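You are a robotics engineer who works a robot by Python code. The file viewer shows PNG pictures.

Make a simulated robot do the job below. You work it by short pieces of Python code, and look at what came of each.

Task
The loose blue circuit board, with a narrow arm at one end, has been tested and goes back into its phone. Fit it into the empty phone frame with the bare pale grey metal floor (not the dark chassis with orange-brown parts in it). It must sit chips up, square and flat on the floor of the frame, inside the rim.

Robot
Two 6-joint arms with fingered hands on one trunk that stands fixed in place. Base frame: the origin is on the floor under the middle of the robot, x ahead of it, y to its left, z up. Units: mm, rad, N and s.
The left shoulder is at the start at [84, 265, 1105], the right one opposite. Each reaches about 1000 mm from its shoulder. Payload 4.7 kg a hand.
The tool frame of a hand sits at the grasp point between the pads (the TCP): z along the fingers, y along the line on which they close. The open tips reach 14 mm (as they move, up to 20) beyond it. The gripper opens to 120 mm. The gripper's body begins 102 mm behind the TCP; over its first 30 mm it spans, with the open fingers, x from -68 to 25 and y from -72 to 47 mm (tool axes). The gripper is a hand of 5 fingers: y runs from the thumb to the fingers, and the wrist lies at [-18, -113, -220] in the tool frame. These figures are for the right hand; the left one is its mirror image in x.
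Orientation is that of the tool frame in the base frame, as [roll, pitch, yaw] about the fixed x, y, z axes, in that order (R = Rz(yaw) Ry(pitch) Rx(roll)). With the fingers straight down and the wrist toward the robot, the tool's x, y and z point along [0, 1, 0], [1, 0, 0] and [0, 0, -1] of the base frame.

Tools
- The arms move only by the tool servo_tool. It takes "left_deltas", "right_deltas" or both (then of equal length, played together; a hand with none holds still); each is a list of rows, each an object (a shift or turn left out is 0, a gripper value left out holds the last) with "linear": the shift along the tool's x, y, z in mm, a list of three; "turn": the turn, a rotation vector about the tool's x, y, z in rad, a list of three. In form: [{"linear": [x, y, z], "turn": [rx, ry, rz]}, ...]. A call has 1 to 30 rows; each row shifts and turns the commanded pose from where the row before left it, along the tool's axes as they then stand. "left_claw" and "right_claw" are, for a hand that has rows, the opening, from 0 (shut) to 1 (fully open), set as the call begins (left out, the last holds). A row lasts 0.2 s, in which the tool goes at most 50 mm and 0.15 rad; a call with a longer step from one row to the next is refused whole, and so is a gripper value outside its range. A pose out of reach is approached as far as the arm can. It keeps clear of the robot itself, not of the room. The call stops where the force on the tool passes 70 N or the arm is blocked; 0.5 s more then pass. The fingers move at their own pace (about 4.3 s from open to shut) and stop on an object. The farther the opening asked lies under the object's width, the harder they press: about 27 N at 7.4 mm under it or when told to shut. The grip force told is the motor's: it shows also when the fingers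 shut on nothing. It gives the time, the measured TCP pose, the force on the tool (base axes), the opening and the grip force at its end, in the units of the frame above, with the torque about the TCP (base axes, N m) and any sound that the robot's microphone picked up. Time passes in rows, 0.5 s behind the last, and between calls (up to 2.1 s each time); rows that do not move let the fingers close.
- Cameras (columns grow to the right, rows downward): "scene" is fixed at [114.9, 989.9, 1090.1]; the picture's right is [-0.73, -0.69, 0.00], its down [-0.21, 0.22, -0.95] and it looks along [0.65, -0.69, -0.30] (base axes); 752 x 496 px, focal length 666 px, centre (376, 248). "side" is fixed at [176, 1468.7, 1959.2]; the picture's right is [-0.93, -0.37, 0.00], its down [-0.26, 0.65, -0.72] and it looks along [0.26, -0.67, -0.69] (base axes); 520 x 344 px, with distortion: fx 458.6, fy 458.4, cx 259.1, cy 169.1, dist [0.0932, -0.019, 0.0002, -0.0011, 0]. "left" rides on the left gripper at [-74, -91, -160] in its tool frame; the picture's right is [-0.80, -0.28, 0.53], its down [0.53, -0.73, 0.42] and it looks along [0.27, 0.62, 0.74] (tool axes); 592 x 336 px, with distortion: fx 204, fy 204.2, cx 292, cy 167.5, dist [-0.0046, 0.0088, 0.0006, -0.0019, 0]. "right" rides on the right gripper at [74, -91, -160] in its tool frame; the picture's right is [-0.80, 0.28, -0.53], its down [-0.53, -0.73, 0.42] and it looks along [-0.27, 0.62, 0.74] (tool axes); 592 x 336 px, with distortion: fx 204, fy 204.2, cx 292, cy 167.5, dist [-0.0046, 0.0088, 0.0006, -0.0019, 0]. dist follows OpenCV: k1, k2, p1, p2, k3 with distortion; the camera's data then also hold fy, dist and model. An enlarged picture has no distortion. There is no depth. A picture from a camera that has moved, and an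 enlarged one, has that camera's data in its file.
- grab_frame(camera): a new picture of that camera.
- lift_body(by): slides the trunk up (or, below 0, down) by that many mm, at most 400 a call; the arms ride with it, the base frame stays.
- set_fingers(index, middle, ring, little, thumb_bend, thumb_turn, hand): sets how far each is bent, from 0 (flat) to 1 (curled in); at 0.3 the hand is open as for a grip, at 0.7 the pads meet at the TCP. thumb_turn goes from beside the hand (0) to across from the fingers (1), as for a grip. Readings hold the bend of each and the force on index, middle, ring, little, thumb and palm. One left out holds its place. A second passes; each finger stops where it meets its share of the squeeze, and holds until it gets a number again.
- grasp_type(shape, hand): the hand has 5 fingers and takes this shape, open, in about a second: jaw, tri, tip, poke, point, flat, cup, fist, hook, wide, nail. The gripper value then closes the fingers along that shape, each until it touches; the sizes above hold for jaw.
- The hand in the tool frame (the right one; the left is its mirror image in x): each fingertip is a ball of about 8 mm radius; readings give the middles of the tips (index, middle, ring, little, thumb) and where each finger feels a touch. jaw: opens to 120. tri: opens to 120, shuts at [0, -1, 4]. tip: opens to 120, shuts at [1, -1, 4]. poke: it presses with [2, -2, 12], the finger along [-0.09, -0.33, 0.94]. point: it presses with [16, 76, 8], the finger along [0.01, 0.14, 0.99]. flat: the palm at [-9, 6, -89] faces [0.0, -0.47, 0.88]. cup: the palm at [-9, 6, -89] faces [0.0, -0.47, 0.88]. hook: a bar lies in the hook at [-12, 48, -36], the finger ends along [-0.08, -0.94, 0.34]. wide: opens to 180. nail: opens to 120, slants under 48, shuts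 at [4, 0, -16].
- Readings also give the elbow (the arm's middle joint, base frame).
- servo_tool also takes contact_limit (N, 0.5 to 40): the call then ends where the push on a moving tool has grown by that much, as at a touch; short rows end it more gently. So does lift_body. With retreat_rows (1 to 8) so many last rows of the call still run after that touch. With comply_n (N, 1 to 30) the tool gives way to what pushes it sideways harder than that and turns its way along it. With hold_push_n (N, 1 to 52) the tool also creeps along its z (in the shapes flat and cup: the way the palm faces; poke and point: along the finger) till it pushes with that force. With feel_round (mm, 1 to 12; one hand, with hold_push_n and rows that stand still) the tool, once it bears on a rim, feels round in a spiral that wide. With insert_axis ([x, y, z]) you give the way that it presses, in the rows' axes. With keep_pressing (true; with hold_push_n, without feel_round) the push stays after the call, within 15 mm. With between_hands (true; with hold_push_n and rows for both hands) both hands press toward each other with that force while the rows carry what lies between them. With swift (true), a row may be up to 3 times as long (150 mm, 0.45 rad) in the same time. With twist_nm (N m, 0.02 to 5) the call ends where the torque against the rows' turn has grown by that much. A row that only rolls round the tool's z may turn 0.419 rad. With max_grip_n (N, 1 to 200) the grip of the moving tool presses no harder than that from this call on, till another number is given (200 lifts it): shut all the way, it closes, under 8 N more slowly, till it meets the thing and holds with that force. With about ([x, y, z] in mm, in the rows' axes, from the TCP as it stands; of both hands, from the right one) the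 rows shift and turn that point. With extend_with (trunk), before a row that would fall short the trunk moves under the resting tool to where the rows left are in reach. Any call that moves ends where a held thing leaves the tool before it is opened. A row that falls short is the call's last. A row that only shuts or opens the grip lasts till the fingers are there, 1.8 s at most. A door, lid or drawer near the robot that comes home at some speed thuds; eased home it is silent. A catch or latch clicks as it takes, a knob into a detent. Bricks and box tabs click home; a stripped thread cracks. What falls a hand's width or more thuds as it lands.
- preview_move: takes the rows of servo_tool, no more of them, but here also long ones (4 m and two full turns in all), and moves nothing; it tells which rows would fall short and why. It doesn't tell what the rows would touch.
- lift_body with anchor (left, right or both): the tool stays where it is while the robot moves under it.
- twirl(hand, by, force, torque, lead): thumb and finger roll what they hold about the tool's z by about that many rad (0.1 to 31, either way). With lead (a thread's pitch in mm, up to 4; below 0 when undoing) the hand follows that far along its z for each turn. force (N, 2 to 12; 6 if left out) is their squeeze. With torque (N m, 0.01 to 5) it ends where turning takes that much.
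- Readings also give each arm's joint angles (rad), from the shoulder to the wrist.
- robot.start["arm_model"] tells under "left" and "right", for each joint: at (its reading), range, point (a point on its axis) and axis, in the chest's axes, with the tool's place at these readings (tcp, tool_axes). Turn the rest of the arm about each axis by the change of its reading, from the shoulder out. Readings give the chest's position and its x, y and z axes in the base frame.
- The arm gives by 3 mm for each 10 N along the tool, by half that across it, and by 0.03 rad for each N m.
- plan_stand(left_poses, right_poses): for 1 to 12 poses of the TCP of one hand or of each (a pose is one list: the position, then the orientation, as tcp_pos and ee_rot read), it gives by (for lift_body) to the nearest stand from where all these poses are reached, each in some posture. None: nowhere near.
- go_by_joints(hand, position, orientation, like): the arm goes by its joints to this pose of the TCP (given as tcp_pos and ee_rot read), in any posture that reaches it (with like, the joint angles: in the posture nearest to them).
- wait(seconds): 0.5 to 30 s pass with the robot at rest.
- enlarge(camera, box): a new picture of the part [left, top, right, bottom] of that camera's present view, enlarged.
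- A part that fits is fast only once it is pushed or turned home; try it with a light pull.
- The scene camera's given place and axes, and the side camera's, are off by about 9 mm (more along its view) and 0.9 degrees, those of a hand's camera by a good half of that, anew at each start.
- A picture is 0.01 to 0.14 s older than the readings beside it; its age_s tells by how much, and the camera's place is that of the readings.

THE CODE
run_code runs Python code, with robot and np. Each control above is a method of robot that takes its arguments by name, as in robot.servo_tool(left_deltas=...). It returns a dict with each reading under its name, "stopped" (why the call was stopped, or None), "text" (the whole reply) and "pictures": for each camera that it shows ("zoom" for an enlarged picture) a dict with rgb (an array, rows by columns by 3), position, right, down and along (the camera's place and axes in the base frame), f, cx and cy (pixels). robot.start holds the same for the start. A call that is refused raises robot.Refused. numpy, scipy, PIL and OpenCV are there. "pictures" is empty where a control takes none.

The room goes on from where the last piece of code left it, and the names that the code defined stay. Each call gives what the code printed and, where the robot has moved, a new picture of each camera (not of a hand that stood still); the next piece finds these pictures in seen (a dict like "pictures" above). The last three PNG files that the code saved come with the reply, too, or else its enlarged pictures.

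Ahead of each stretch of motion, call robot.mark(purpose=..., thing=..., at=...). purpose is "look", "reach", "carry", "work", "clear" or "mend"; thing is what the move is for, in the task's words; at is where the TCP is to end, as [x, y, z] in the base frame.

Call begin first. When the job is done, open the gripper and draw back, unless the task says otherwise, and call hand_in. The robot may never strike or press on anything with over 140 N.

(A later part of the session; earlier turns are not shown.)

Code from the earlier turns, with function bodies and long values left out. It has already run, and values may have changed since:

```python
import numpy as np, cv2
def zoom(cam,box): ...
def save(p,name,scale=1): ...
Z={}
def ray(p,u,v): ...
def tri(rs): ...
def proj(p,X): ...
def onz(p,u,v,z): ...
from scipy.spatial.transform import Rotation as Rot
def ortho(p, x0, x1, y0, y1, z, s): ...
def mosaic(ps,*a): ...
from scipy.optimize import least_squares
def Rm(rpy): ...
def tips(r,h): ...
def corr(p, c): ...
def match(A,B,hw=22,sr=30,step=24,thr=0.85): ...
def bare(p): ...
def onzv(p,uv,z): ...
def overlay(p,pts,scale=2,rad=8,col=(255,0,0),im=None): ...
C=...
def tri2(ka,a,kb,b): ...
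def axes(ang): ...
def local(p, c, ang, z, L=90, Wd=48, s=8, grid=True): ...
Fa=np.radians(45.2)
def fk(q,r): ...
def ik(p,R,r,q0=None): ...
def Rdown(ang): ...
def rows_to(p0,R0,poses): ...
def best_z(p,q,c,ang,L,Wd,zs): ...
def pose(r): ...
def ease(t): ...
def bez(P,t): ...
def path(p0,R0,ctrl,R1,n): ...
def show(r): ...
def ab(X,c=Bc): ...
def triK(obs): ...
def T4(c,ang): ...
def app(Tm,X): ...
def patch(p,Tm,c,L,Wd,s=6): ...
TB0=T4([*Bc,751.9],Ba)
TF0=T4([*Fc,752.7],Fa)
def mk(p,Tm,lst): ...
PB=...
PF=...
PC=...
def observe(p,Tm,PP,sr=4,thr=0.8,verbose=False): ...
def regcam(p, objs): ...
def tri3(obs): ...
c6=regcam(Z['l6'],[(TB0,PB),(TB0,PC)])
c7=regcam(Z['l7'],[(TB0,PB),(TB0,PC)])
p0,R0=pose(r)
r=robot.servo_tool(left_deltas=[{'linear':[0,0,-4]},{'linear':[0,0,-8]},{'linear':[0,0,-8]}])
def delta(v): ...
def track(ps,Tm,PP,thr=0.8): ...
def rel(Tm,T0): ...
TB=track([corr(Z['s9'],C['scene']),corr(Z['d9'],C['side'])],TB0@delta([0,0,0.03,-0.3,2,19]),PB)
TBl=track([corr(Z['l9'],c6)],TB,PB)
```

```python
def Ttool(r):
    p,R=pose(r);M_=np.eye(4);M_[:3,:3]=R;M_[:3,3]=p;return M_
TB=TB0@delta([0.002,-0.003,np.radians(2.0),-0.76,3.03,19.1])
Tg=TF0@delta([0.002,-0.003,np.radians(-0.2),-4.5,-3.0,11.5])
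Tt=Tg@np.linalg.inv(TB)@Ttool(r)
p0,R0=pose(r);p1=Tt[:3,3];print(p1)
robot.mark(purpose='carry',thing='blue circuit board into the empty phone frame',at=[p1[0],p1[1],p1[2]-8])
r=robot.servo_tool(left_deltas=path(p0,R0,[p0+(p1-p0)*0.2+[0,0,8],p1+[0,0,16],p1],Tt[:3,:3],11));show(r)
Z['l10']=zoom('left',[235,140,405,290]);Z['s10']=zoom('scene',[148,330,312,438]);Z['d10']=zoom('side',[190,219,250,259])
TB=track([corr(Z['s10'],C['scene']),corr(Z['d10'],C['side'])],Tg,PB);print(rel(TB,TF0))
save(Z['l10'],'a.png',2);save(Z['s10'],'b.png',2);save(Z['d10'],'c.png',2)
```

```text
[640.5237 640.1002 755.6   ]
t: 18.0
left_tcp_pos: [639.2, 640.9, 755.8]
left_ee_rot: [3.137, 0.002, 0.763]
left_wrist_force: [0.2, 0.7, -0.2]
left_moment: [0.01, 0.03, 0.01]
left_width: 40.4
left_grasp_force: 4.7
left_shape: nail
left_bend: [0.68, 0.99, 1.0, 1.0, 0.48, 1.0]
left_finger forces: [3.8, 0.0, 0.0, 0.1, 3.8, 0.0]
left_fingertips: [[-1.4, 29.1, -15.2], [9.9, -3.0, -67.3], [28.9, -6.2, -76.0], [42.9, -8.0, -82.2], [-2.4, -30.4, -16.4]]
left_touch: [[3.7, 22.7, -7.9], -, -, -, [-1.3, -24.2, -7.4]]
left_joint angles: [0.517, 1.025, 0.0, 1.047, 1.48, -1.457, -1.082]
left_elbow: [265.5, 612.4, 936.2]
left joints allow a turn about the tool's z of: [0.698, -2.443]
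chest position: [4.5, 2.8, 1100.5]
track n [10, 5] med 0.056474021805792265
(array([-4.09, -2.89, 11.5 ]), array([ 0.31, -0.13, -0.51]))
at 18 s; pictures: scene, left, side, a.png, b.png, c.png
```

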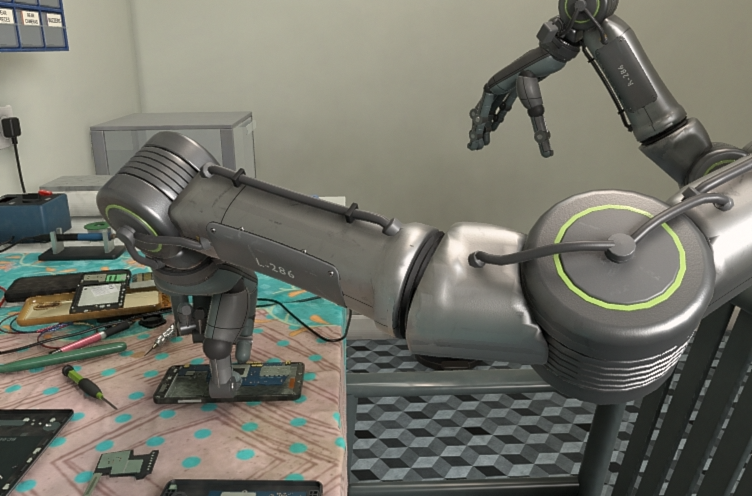

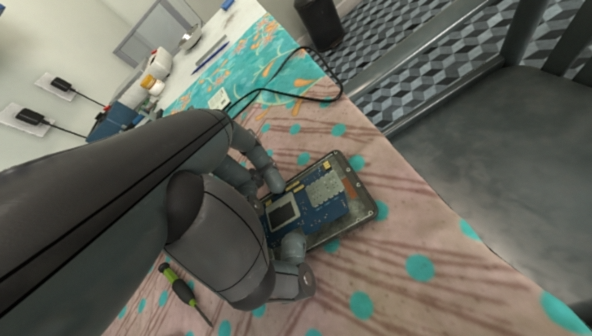

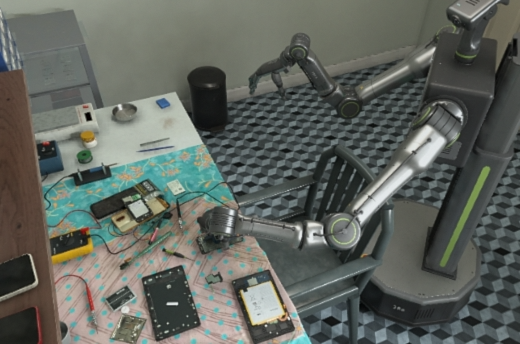

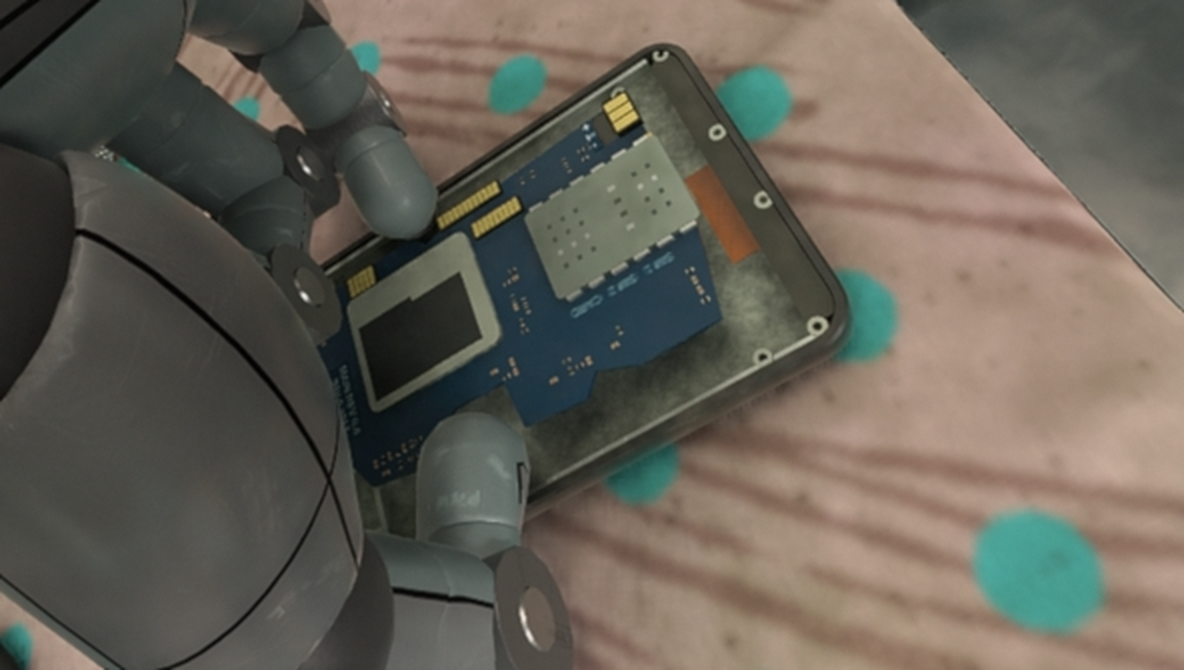

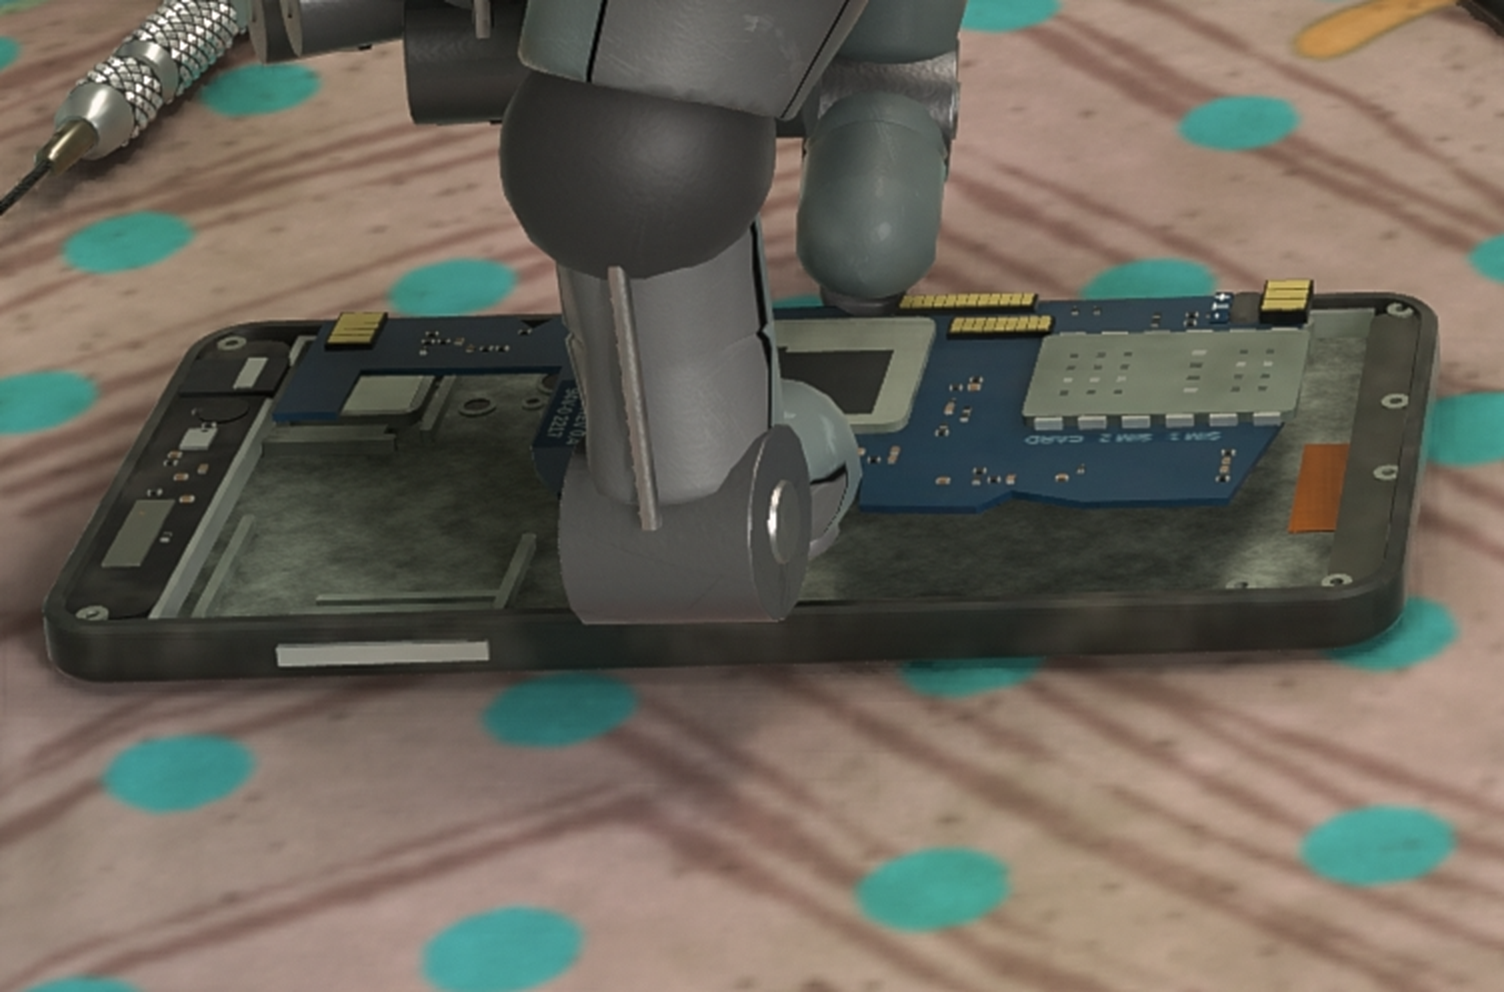

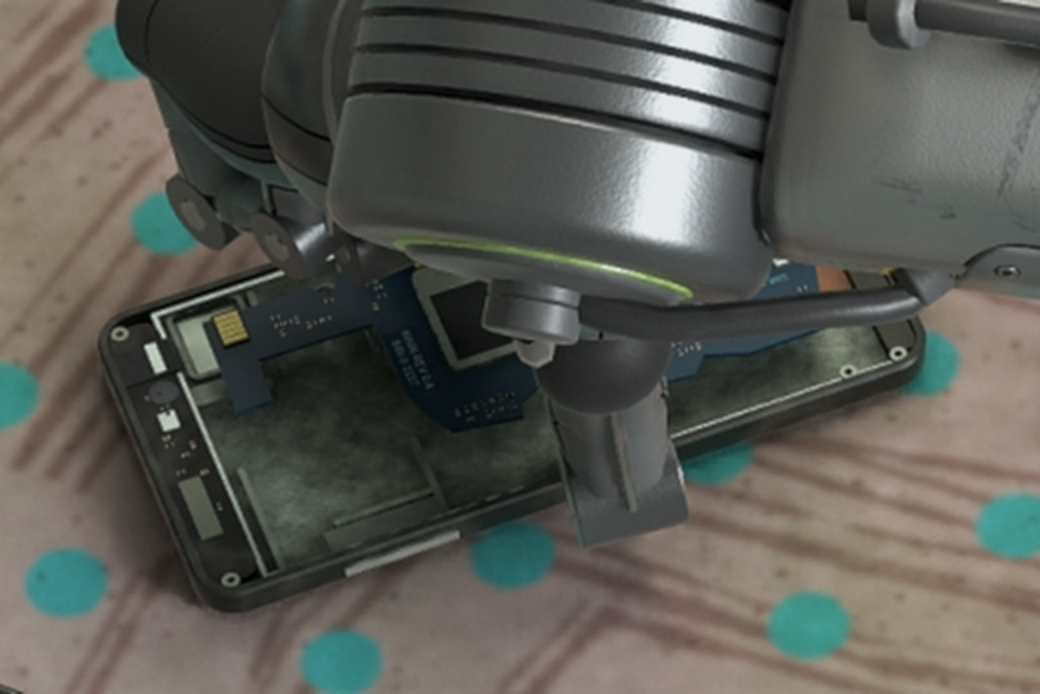

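```python
rows=[{'linear':[-0.3,0,2.5],'turn':[0,0,-0.0025]}]*2+[{'linear':[0,0,0.6]}]*9
r=robot.servo_tool(left_deltas=rows,contact_limit=2);show(r)
def look(tag,guess):
    Z['l'+tag]=zoom('left',[235,140,405,290]);Z['s'+tag]=zoom('scene',[148,330,312,438]);Z['d'+tag]=zoom('side',[190,219,250,259])
    TB=track([corr(Z['s'+tag],C['scene']),corr(Z['d'+tag],C['side'])],guess,PB);print(rel(TB,TF0))
    save(Z['l'+tag],'a.png',2);save(Z['s'+tag],'b.png',2);save(Z['d'+tag],'c.png',2)
    return TB
TB=look('11',TB@delta([0,0,0,-0.5,0,r['left_tcp_pos'][2]-755.8]))
```

```text
t: 19.9
left_tcp_pos: [638.6, 639.4, 750.2]
left_ee_rot: [3.138, 0.005, 0.769]
left_wrist_force: [0.2, -0.2, 0.0]
left_moment: [0.0, -0.03, -0.03]
left_width: 40.3
left_grasp_force: 5.2
left_shape: nail
left_bend: [0.67, 0.99, 1.0, 1.0, 0.48, 1.0]
left_finger forces: [3.8, 0.0, 0.1, 0.1, 4.2, 0.0]
left_fingertips: [[-1.4, 29.1, -15.2], [9.9, -3.0, -67.3], [28.9, -6.2, -76.0], [42.9, -8.0, -82.2], [-2.4, -30.4, -16.4]]
left_touch: [[4.0, 22.7, -8.0], -, -, -, [0.1, -24.5, -6.7]]
left_joint angles: [0.51, 1.019, 0.0, 1.049, 1.477, -1.447, -1.077]
left_elbow: [264.0, 613.8, 935.1]
left joints allow a turn about the tool's z of: [0.698, -2.443]
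chest position: [4.4, 2.8, 1100.4]
stopped in row 7 (left hand): the force on the tool changed by as much as was asked; the commanded pose now lies on the row's line, as far along as the tool got
track n [11, 4] med 0.06779936842345627
(array([-5.04, -2.94,  6.43]), array([ 0.51, -0.37,  0.13]))
at 20 s; pictures: scene, left, side, a.png, b.png, c.png
```

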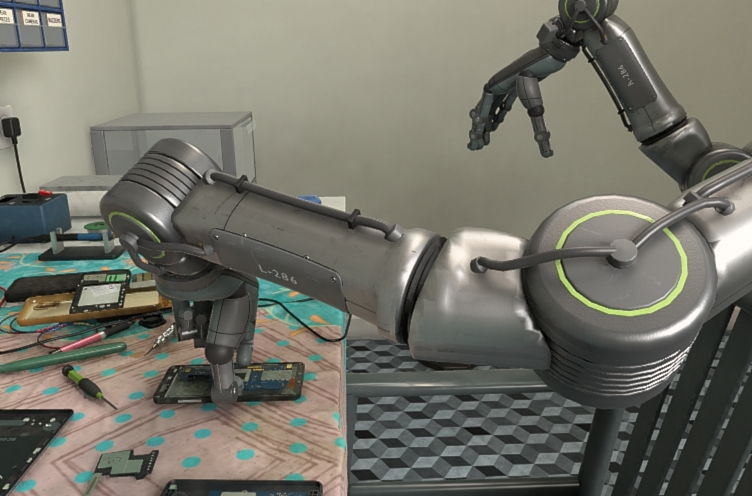

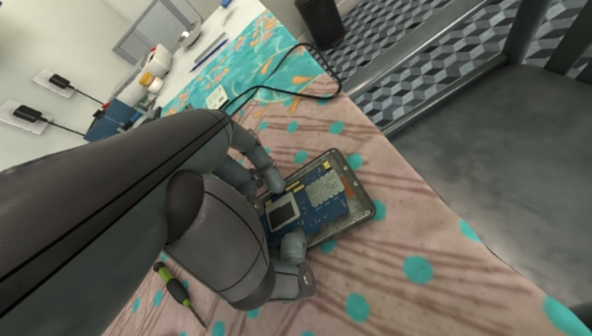

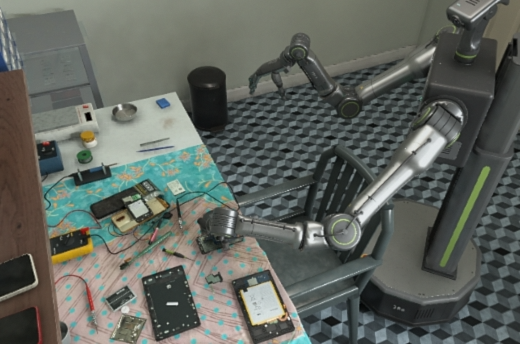

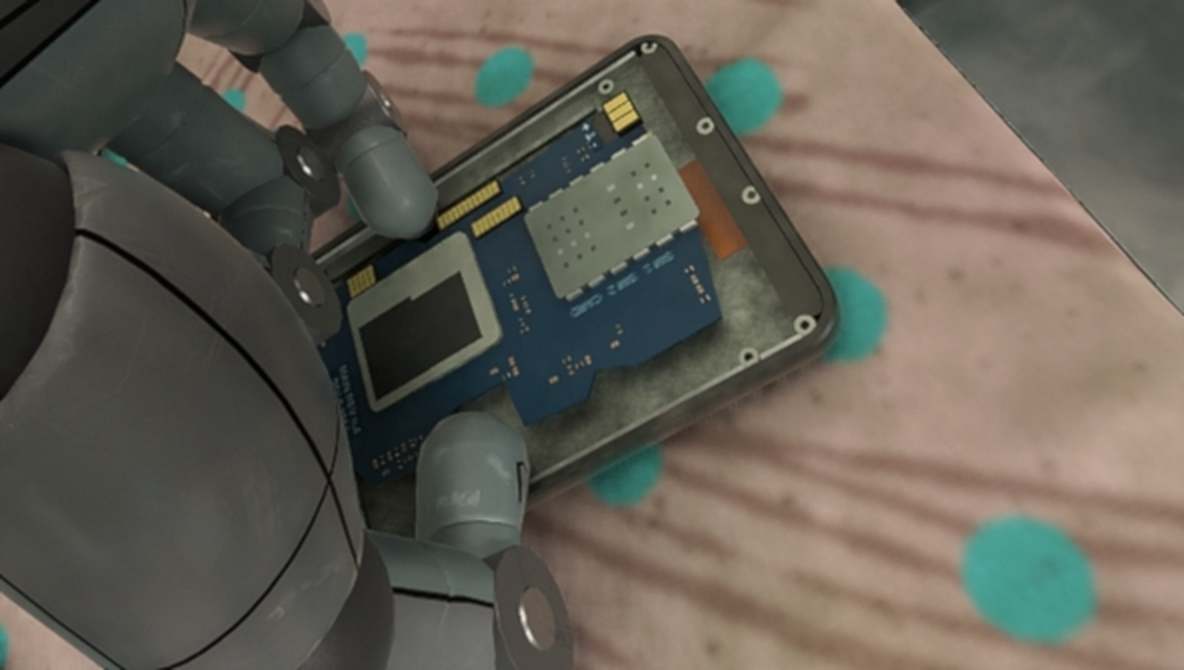

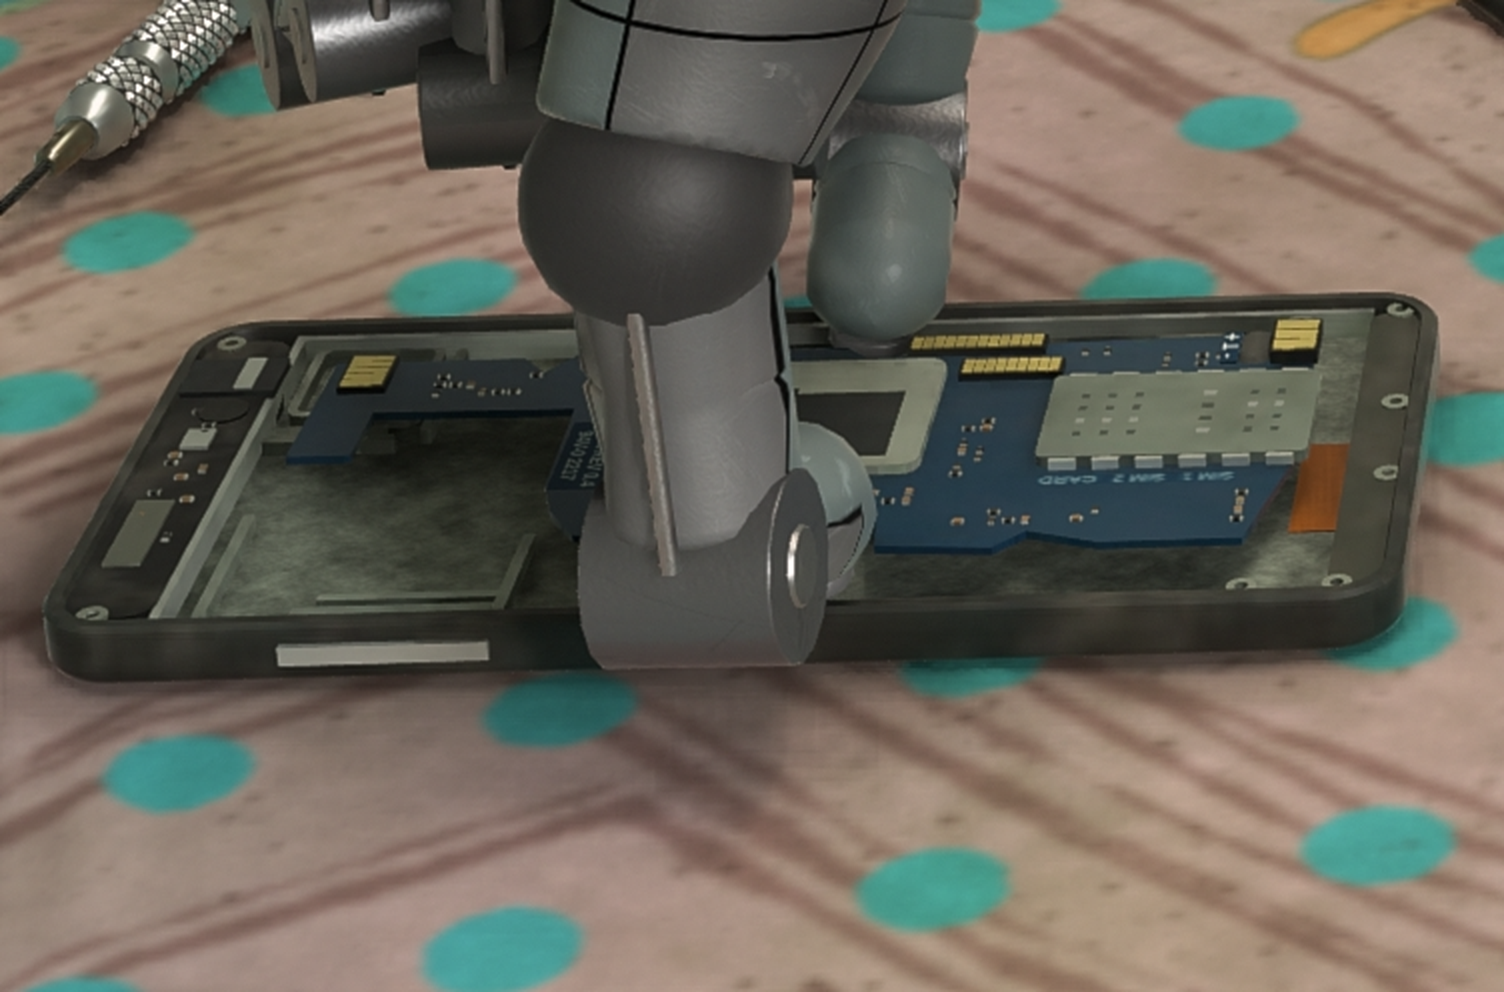

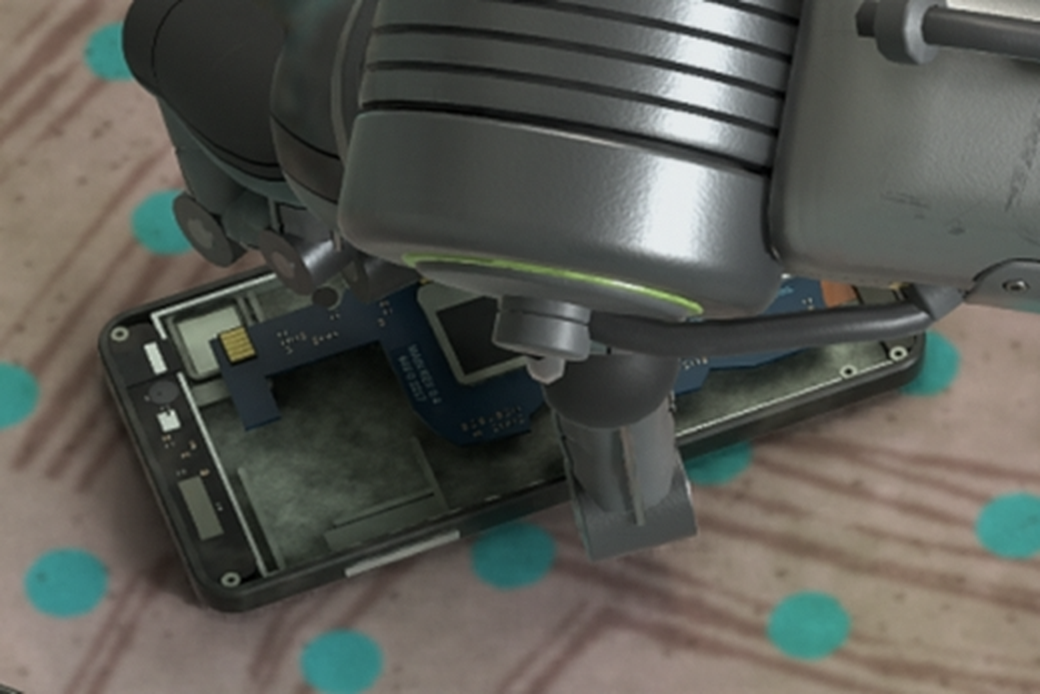

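```python
r=robot.servo_tool(left_deltas=[{'turn':[0.013,0,0]}]*5,about=[0,-32,-7.5],contact_limit=2.5);show(r)
TB=look('12',TB@delta([0.05,0,0,0,0,-1.8]))
```

```text
t: 21.6
left_tcp_pos: [638.7, 639.4, 751.2]
left_ee_rot: [-3.103, 0.005, 0.773]
left_wrist_force: [-1.0, 0.8, 3.1]
left_moment: [-0.08, -0.01, 0.02]
left_width: 40.4
left_grasp_force: 5.5
left_shape: nail
left_bend: [0.68, 0.99, 1.0, 1.0, 0.48, 1.0]
left_finger forces: [6.8, 0.0, 0.0, 0.0, 4.6, 0.0]
left_fingertips: [[-2.0, 27.4, -14.9], [9.9, -3.0, -67.3], [28.9, -6.2, -76.0], [42.9, -8.0, -82.2], [-2.4, -30.4, -16.4]]
left_touch: [[2.0, 25.4, -7.0], -, -, -, [-0.9, -24.0, -7.5]]
left_joint angles: [0.529, 1.009, 0.0, 1.045, 1.422, -1.477, -1.059]
left_elbow: [272.2, 607.6, 934.3]
left joints allow a turn about the tool's z of: [0.698, -2.443]
chest position: [4.2, 2.7, 1100.4]
stopped in row 5 (left hand): the force on the tool changed by as much as was asked; the commanded pose now lies on the row's line, as far along as the tool got
track n [9, 8] med 0.07509758239929643
(array([-4.43, -2.46,  5.65]), array([ 2.35, -0.29,  0.34]))
at 22 s; pictures: scene, side, a.png, b.png, c.png
```

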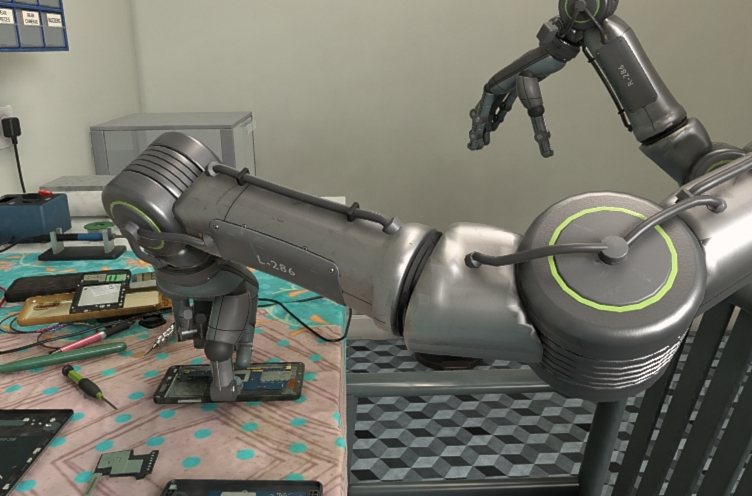

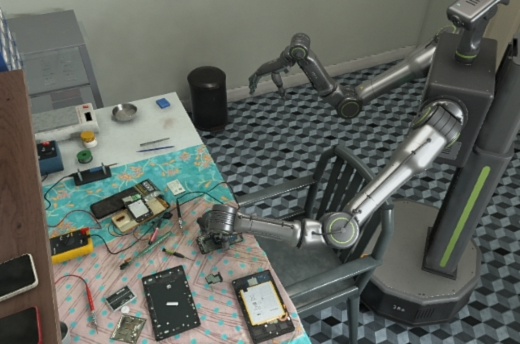

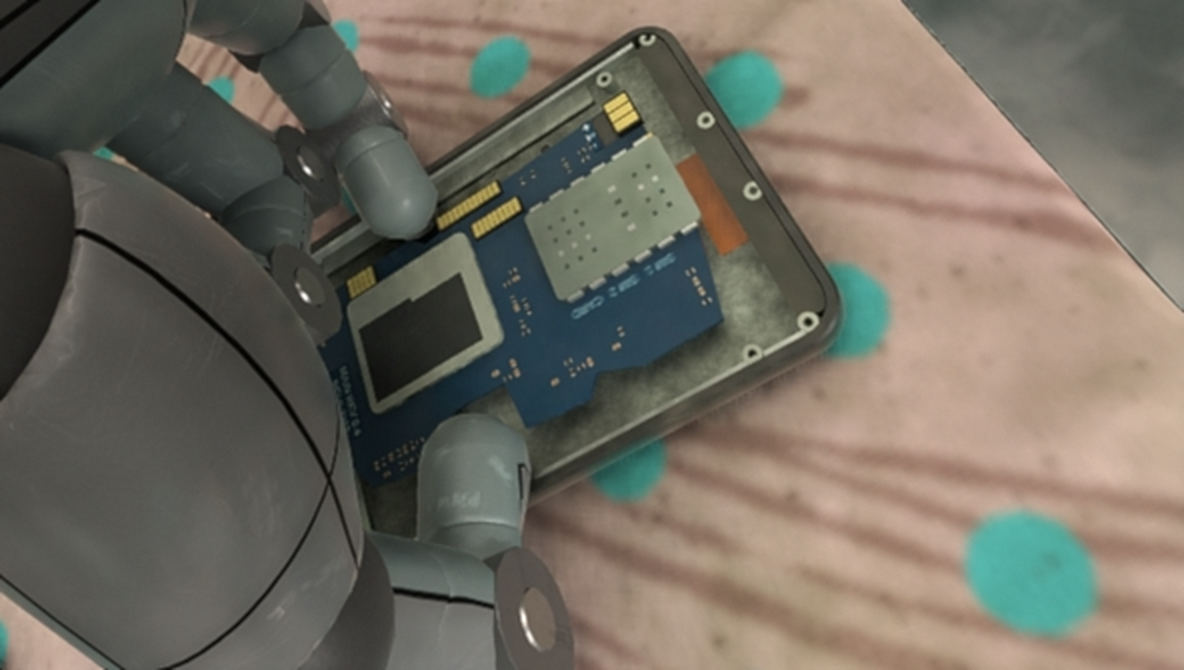

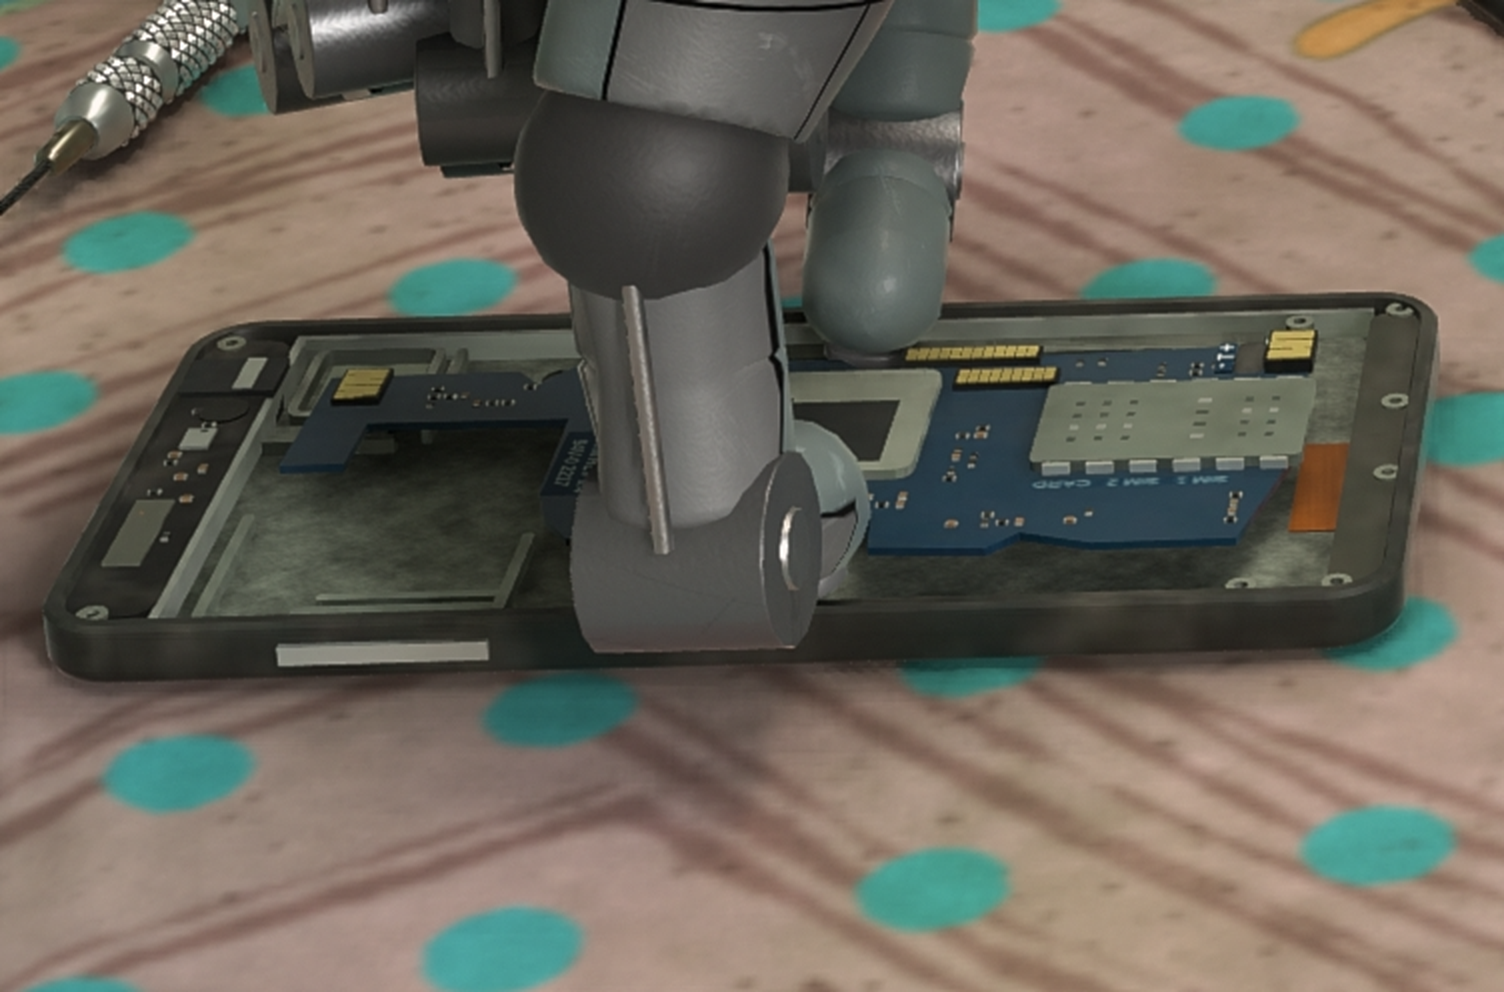

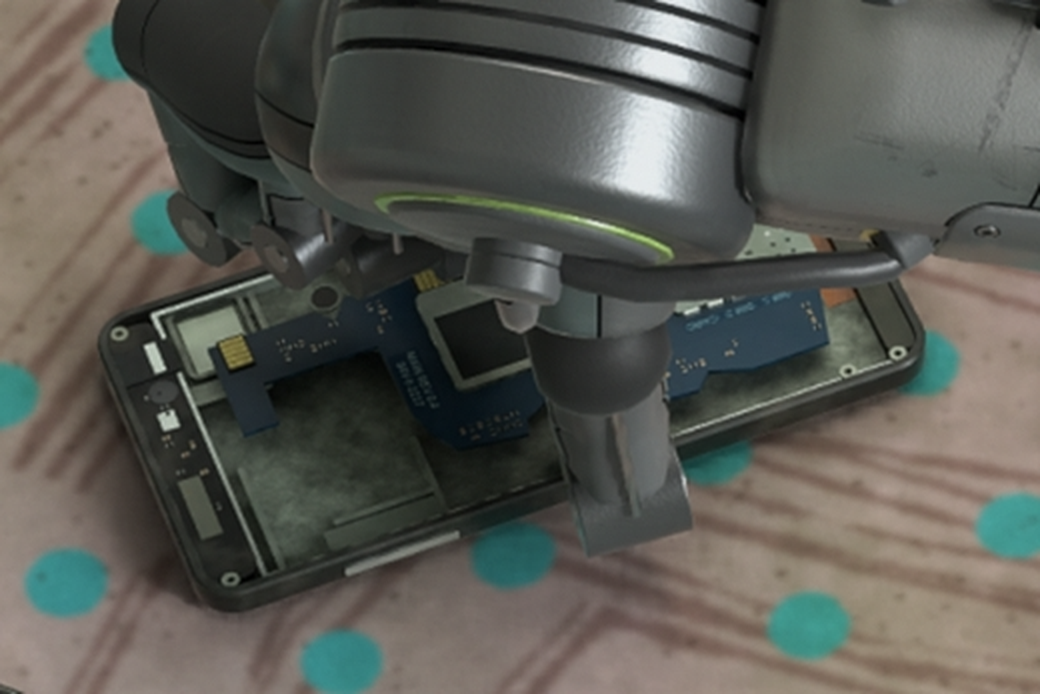

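```python
p0,R0=pose(r)
robot.mark(purpose='clear',thing='blue circuit board',at=(p0+[0,0,32]).tolist())
r=robot.servo_tool(left_deltas=rows_to(p0,R0,[(p0+[0,0,h],R0) for h in (0.8,1.4,1.8,3.5,10,22,32)]),left_claw=46/120);show(r)
TB=look('13',TF0@delta([0,0,0,-4.5,-2.5,2.5]))
```

```text
t: 24.2
left_tcp_pos: [639.9, 640.5, 781.8]
left_ee_rot: [-3.093, -0.001, 0.771]
left_wrist_force: [-0.7, 0.0, -0.2]
left_moment: [0.0, -0.02, 0.01]
left_width: 45.8
left_grasp_force: 0.1
left_shape: nail
left_bend: [0.65, 0.93, 0.96, 0.96, 0.44, 1.0]
left_finger forces: [0.0, 0.1, 0.0, 0.0, 0.0, 0.1]
left_fingertips: [[-2.2, 31.5, -14.5], [9.8, -4.0, -56.0], [29.9, -7.2, -66.7], [43.8, -10.3, -73.4], [-2.1, -31.8, -17.1]]
left_joint angles: [0.548, 1.042, 0.0, 1.091, 1.431, -1.511, -1.009]
left_elbow: [274.4, 619.3, 946.4]
left joints allow a turn about the tool's z of: [0.698, -2.269]
chest position: [4.6, 2.8, 1100.5]
track n [18, 12] med 0.0851640530477687
(array([-5.03, -7.3 ,  3.71]), array([-0.07, -0.89,  0.94]))
at 24 s; pictures: scene, left, side, a.png, b.png, c.png
```

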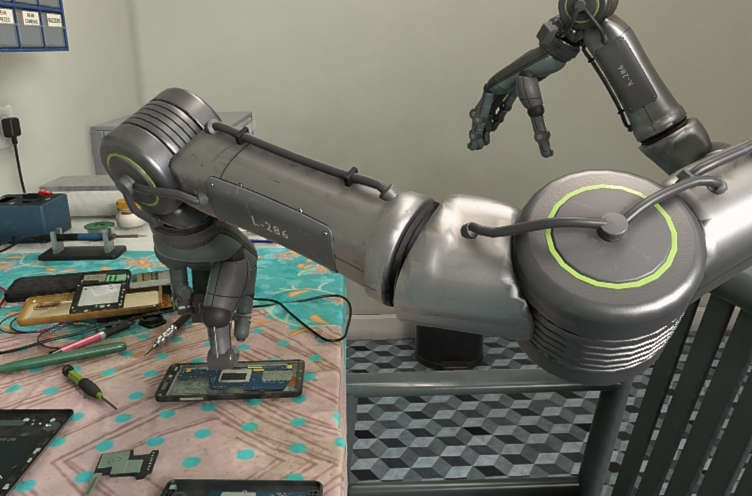

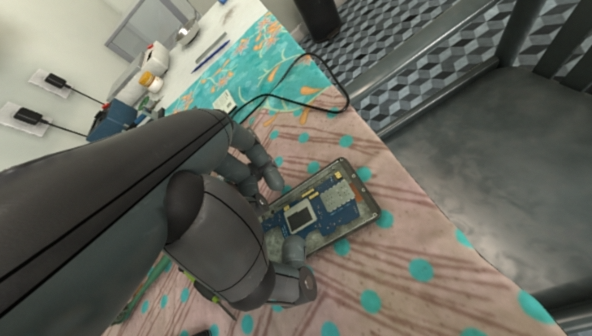

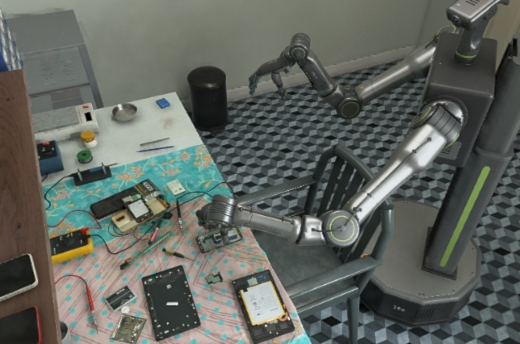

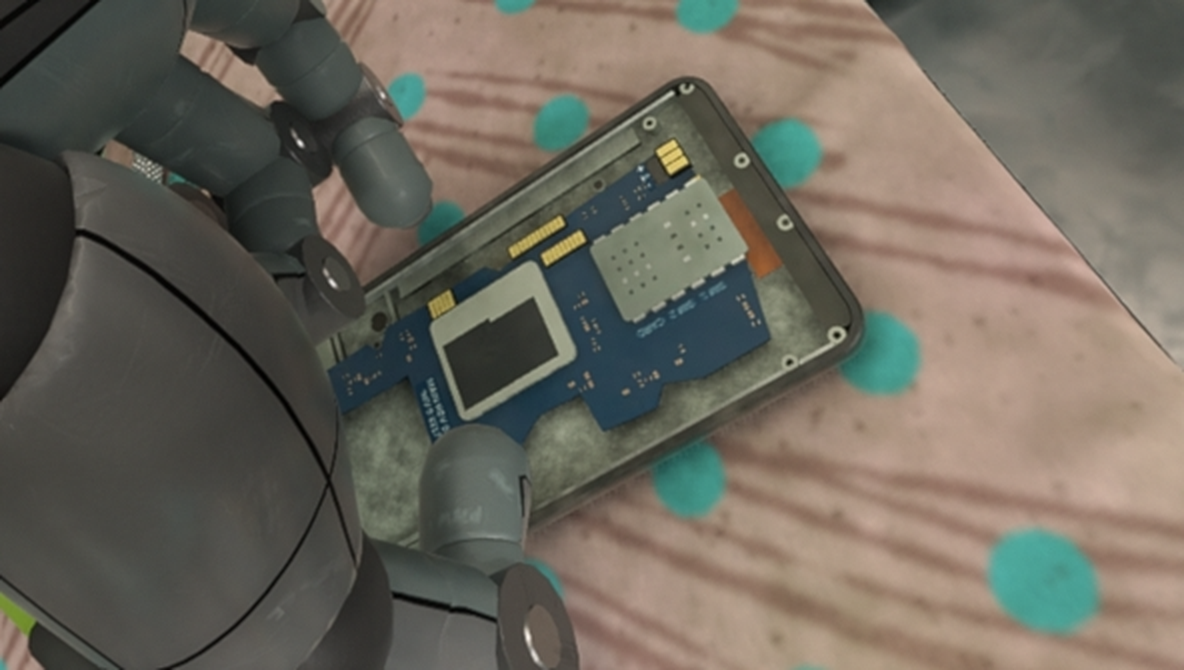

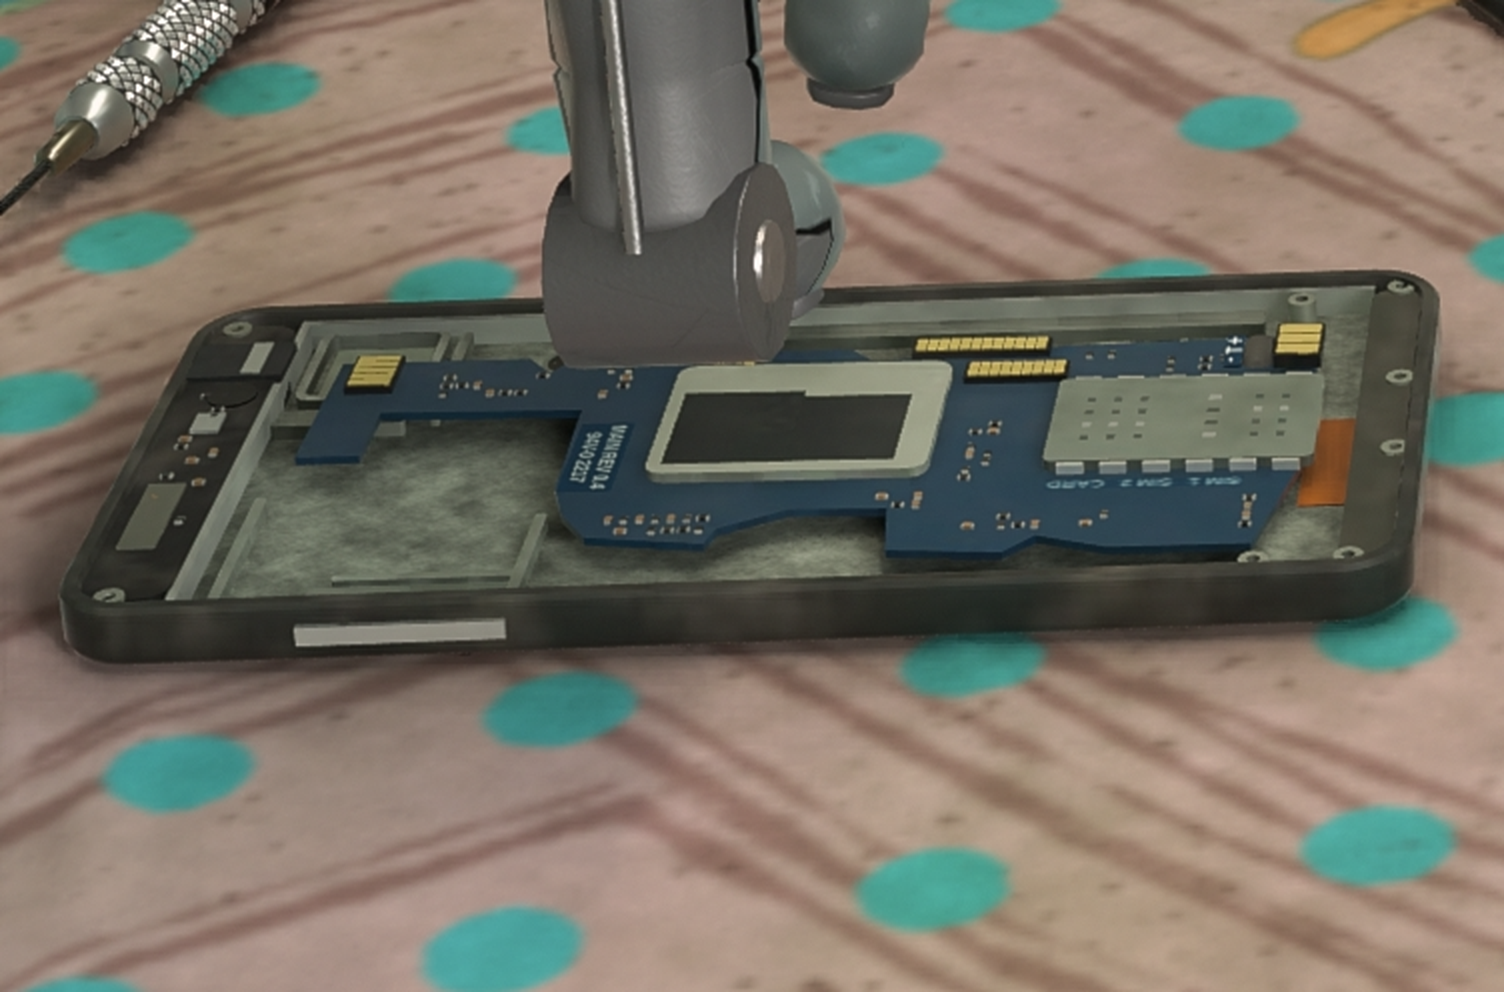

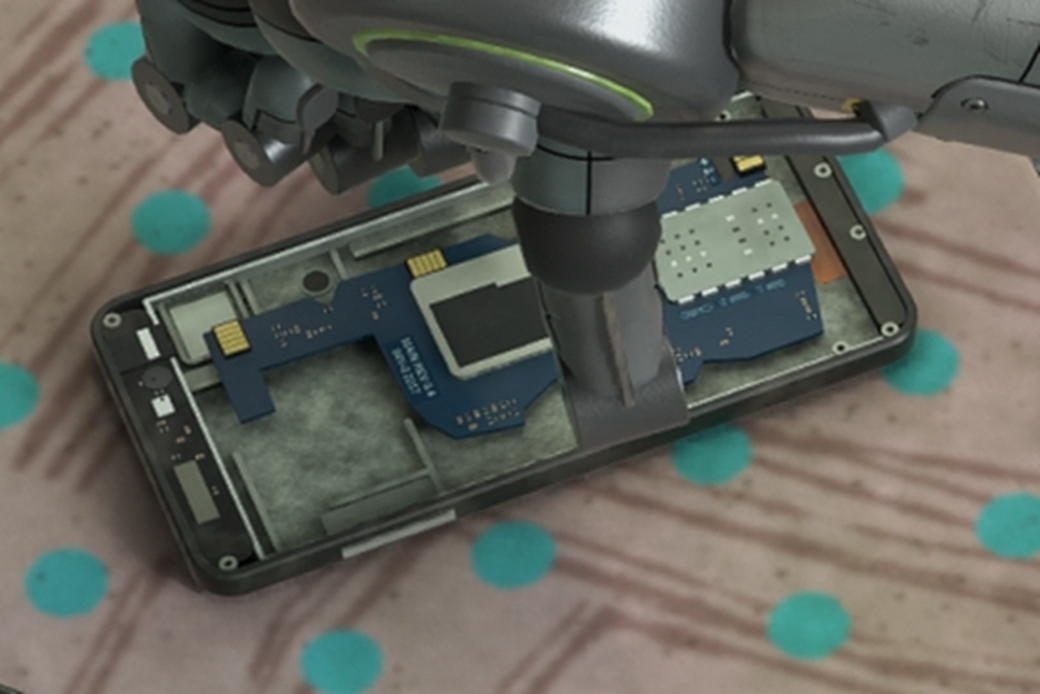

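```python
ps=corr(Z['s13'],C['scene']);pd=corr(Z['d13'],C['side'])
PF2=mk(corr(Z['df'],C['side']),TF0,[((66.5,31.5,4.4),2.5,2.5),((67.7,-31.3,4.2),2.5,2.5),((-66,32,4.4),2.5,2.5),((-69.5,7.8,4.4),2.5,2.5),((-69.3,-9.2,4.4),2.5,2.5),((66.5,14,4.0),3.5,8),((65.5,-7.5,4.5),3,3),((-68,-32,4.4),2.5,2.5)])+PF[-2:]
TFa=track([corr(Z['sf'],C['scene']),corr(Z['df'],C['side'])],TF0,PF2,0.7);print('before',rel(TFa,TF0))
TF=track([ps,pd],TF0@delta([0,0,0.01,-0.3,-4.8,0]),PF2,0.7);print('frame',rel(TF,TF0))
t_,w_=rel(TF,TFa);TF1=TF0@delta([0,0,np.radians(w_[2]),t_[0],t_[1],0])
print('board in frame',rel(TB,TF1))
TBa=track([corr(Z['sb'],C['scene']),corr(Z['db'],C['side'])],TB0,PB);print('board before',rel(TBa,TB0))
zs=np.arange(752,760,0.05)
for a,b,L,w in [(-48,0,5,6),(-33,0,5,6),(3,-6,6,5),(15,21,6,2.5),(42,-12,6,3),(53.5,-15,3,3),(-28,22,7,2.5),(25,5,3,6),(-49,21,2,4),(25,-13,3,4)]:
    z0=best_z(corr(Z['sb'],C['scene']),corr(Z['db'],C['side']),app(TB0,[a,b,0])[:2],Fa,L,w,zs-3)
    z1=best_z(ps,pd,app(TB,[a,b,0])[:2],Fa,L,w,zs)
    print(a,b,z0,z1,'rise over floor',round(z1[0]-z0[0]-3.1,2))
angF=Fa+np.radians(w_[2])
c13=regcam(Z['l13'],[(TB,PB),(TF1,PF2)])
save(np.vstack([local(pd,TF1[:2,3],angF,756.3),local(corr(Z['l13'],c13),TF1[:2,3],angF,756.3)]),'a.png')
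Z['x1']=zoom('scene',[160,352,235,402]);Z['x2']=zoom('left',[310,150,390,235])
save(Z['x1'],'b.png',2);save(Z['x2'],'c.png',2)
```

```text
track n [9, 10] med 0.06071637762156543
before (array([ 0.02, -0.08, -0.18]), array([ 0.07, -0.03,  0.01]))
track n [9, 9] med 0.06714788758300909
frame (array([-0.19, -4.94, -0.17]), array([ 0.04, -0.05,  1.  ]))
board in frame (array([-4.86, -2.36,  3.71]), array([-0.08, -0.89, -0.05]))
track n [19, 19] med 0.07755364454279705
board before (array([0.16, 0.23, 0.25]), array([ 0.04, -0.06, -0.01]))
-48 0 (np.float64(753.1), 0.98) (np.float64(756.65), 0.98) rise over floor 0.45
-33 0 (np.float64(753.1), 0.98) (np.float64(756.85), 0.66) rise over floor 0.65
3 -6 (np.float64(753.15), 1.0) (np.float64(757.4), 0.99) rise over floor 1.15
15 21 (np.float64(752.0), 0.92) (np.float64(756.45), 0.86) rise over floor 1.35
42 -12 (np.float64(751.85), 0.95) (np.float64(756.75), 0.93) rise over floor 1.8
53.5 -15 (np.float64(752.65), 0.96) (np.float64(758.0), 0.93) rise over floor 2.25
-28 22 (np.float64(751.95), 0.96) (np.float64(755.75), 0.81) rise over floor 0.7
25 5 (np.float64(751.9), 0.96) (np.float64(756.45), 0.95) rise over floor 1.45
-49 21 (np.float64(751.8), 0.95) (np.float64(755.5), 0.92) rise over floor 0.6
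25 -13 (np.float64(752.15), 0.93) (np.float64(756.35), 0.89) rise over floor 1.1
regcam n 20 rms 0.03931262189085952 [ 0.0034 -0.001  -0.0013  0.129   1.0215 -1.5364]
at 24 s; pictures: a.png, b.png, c.png
```

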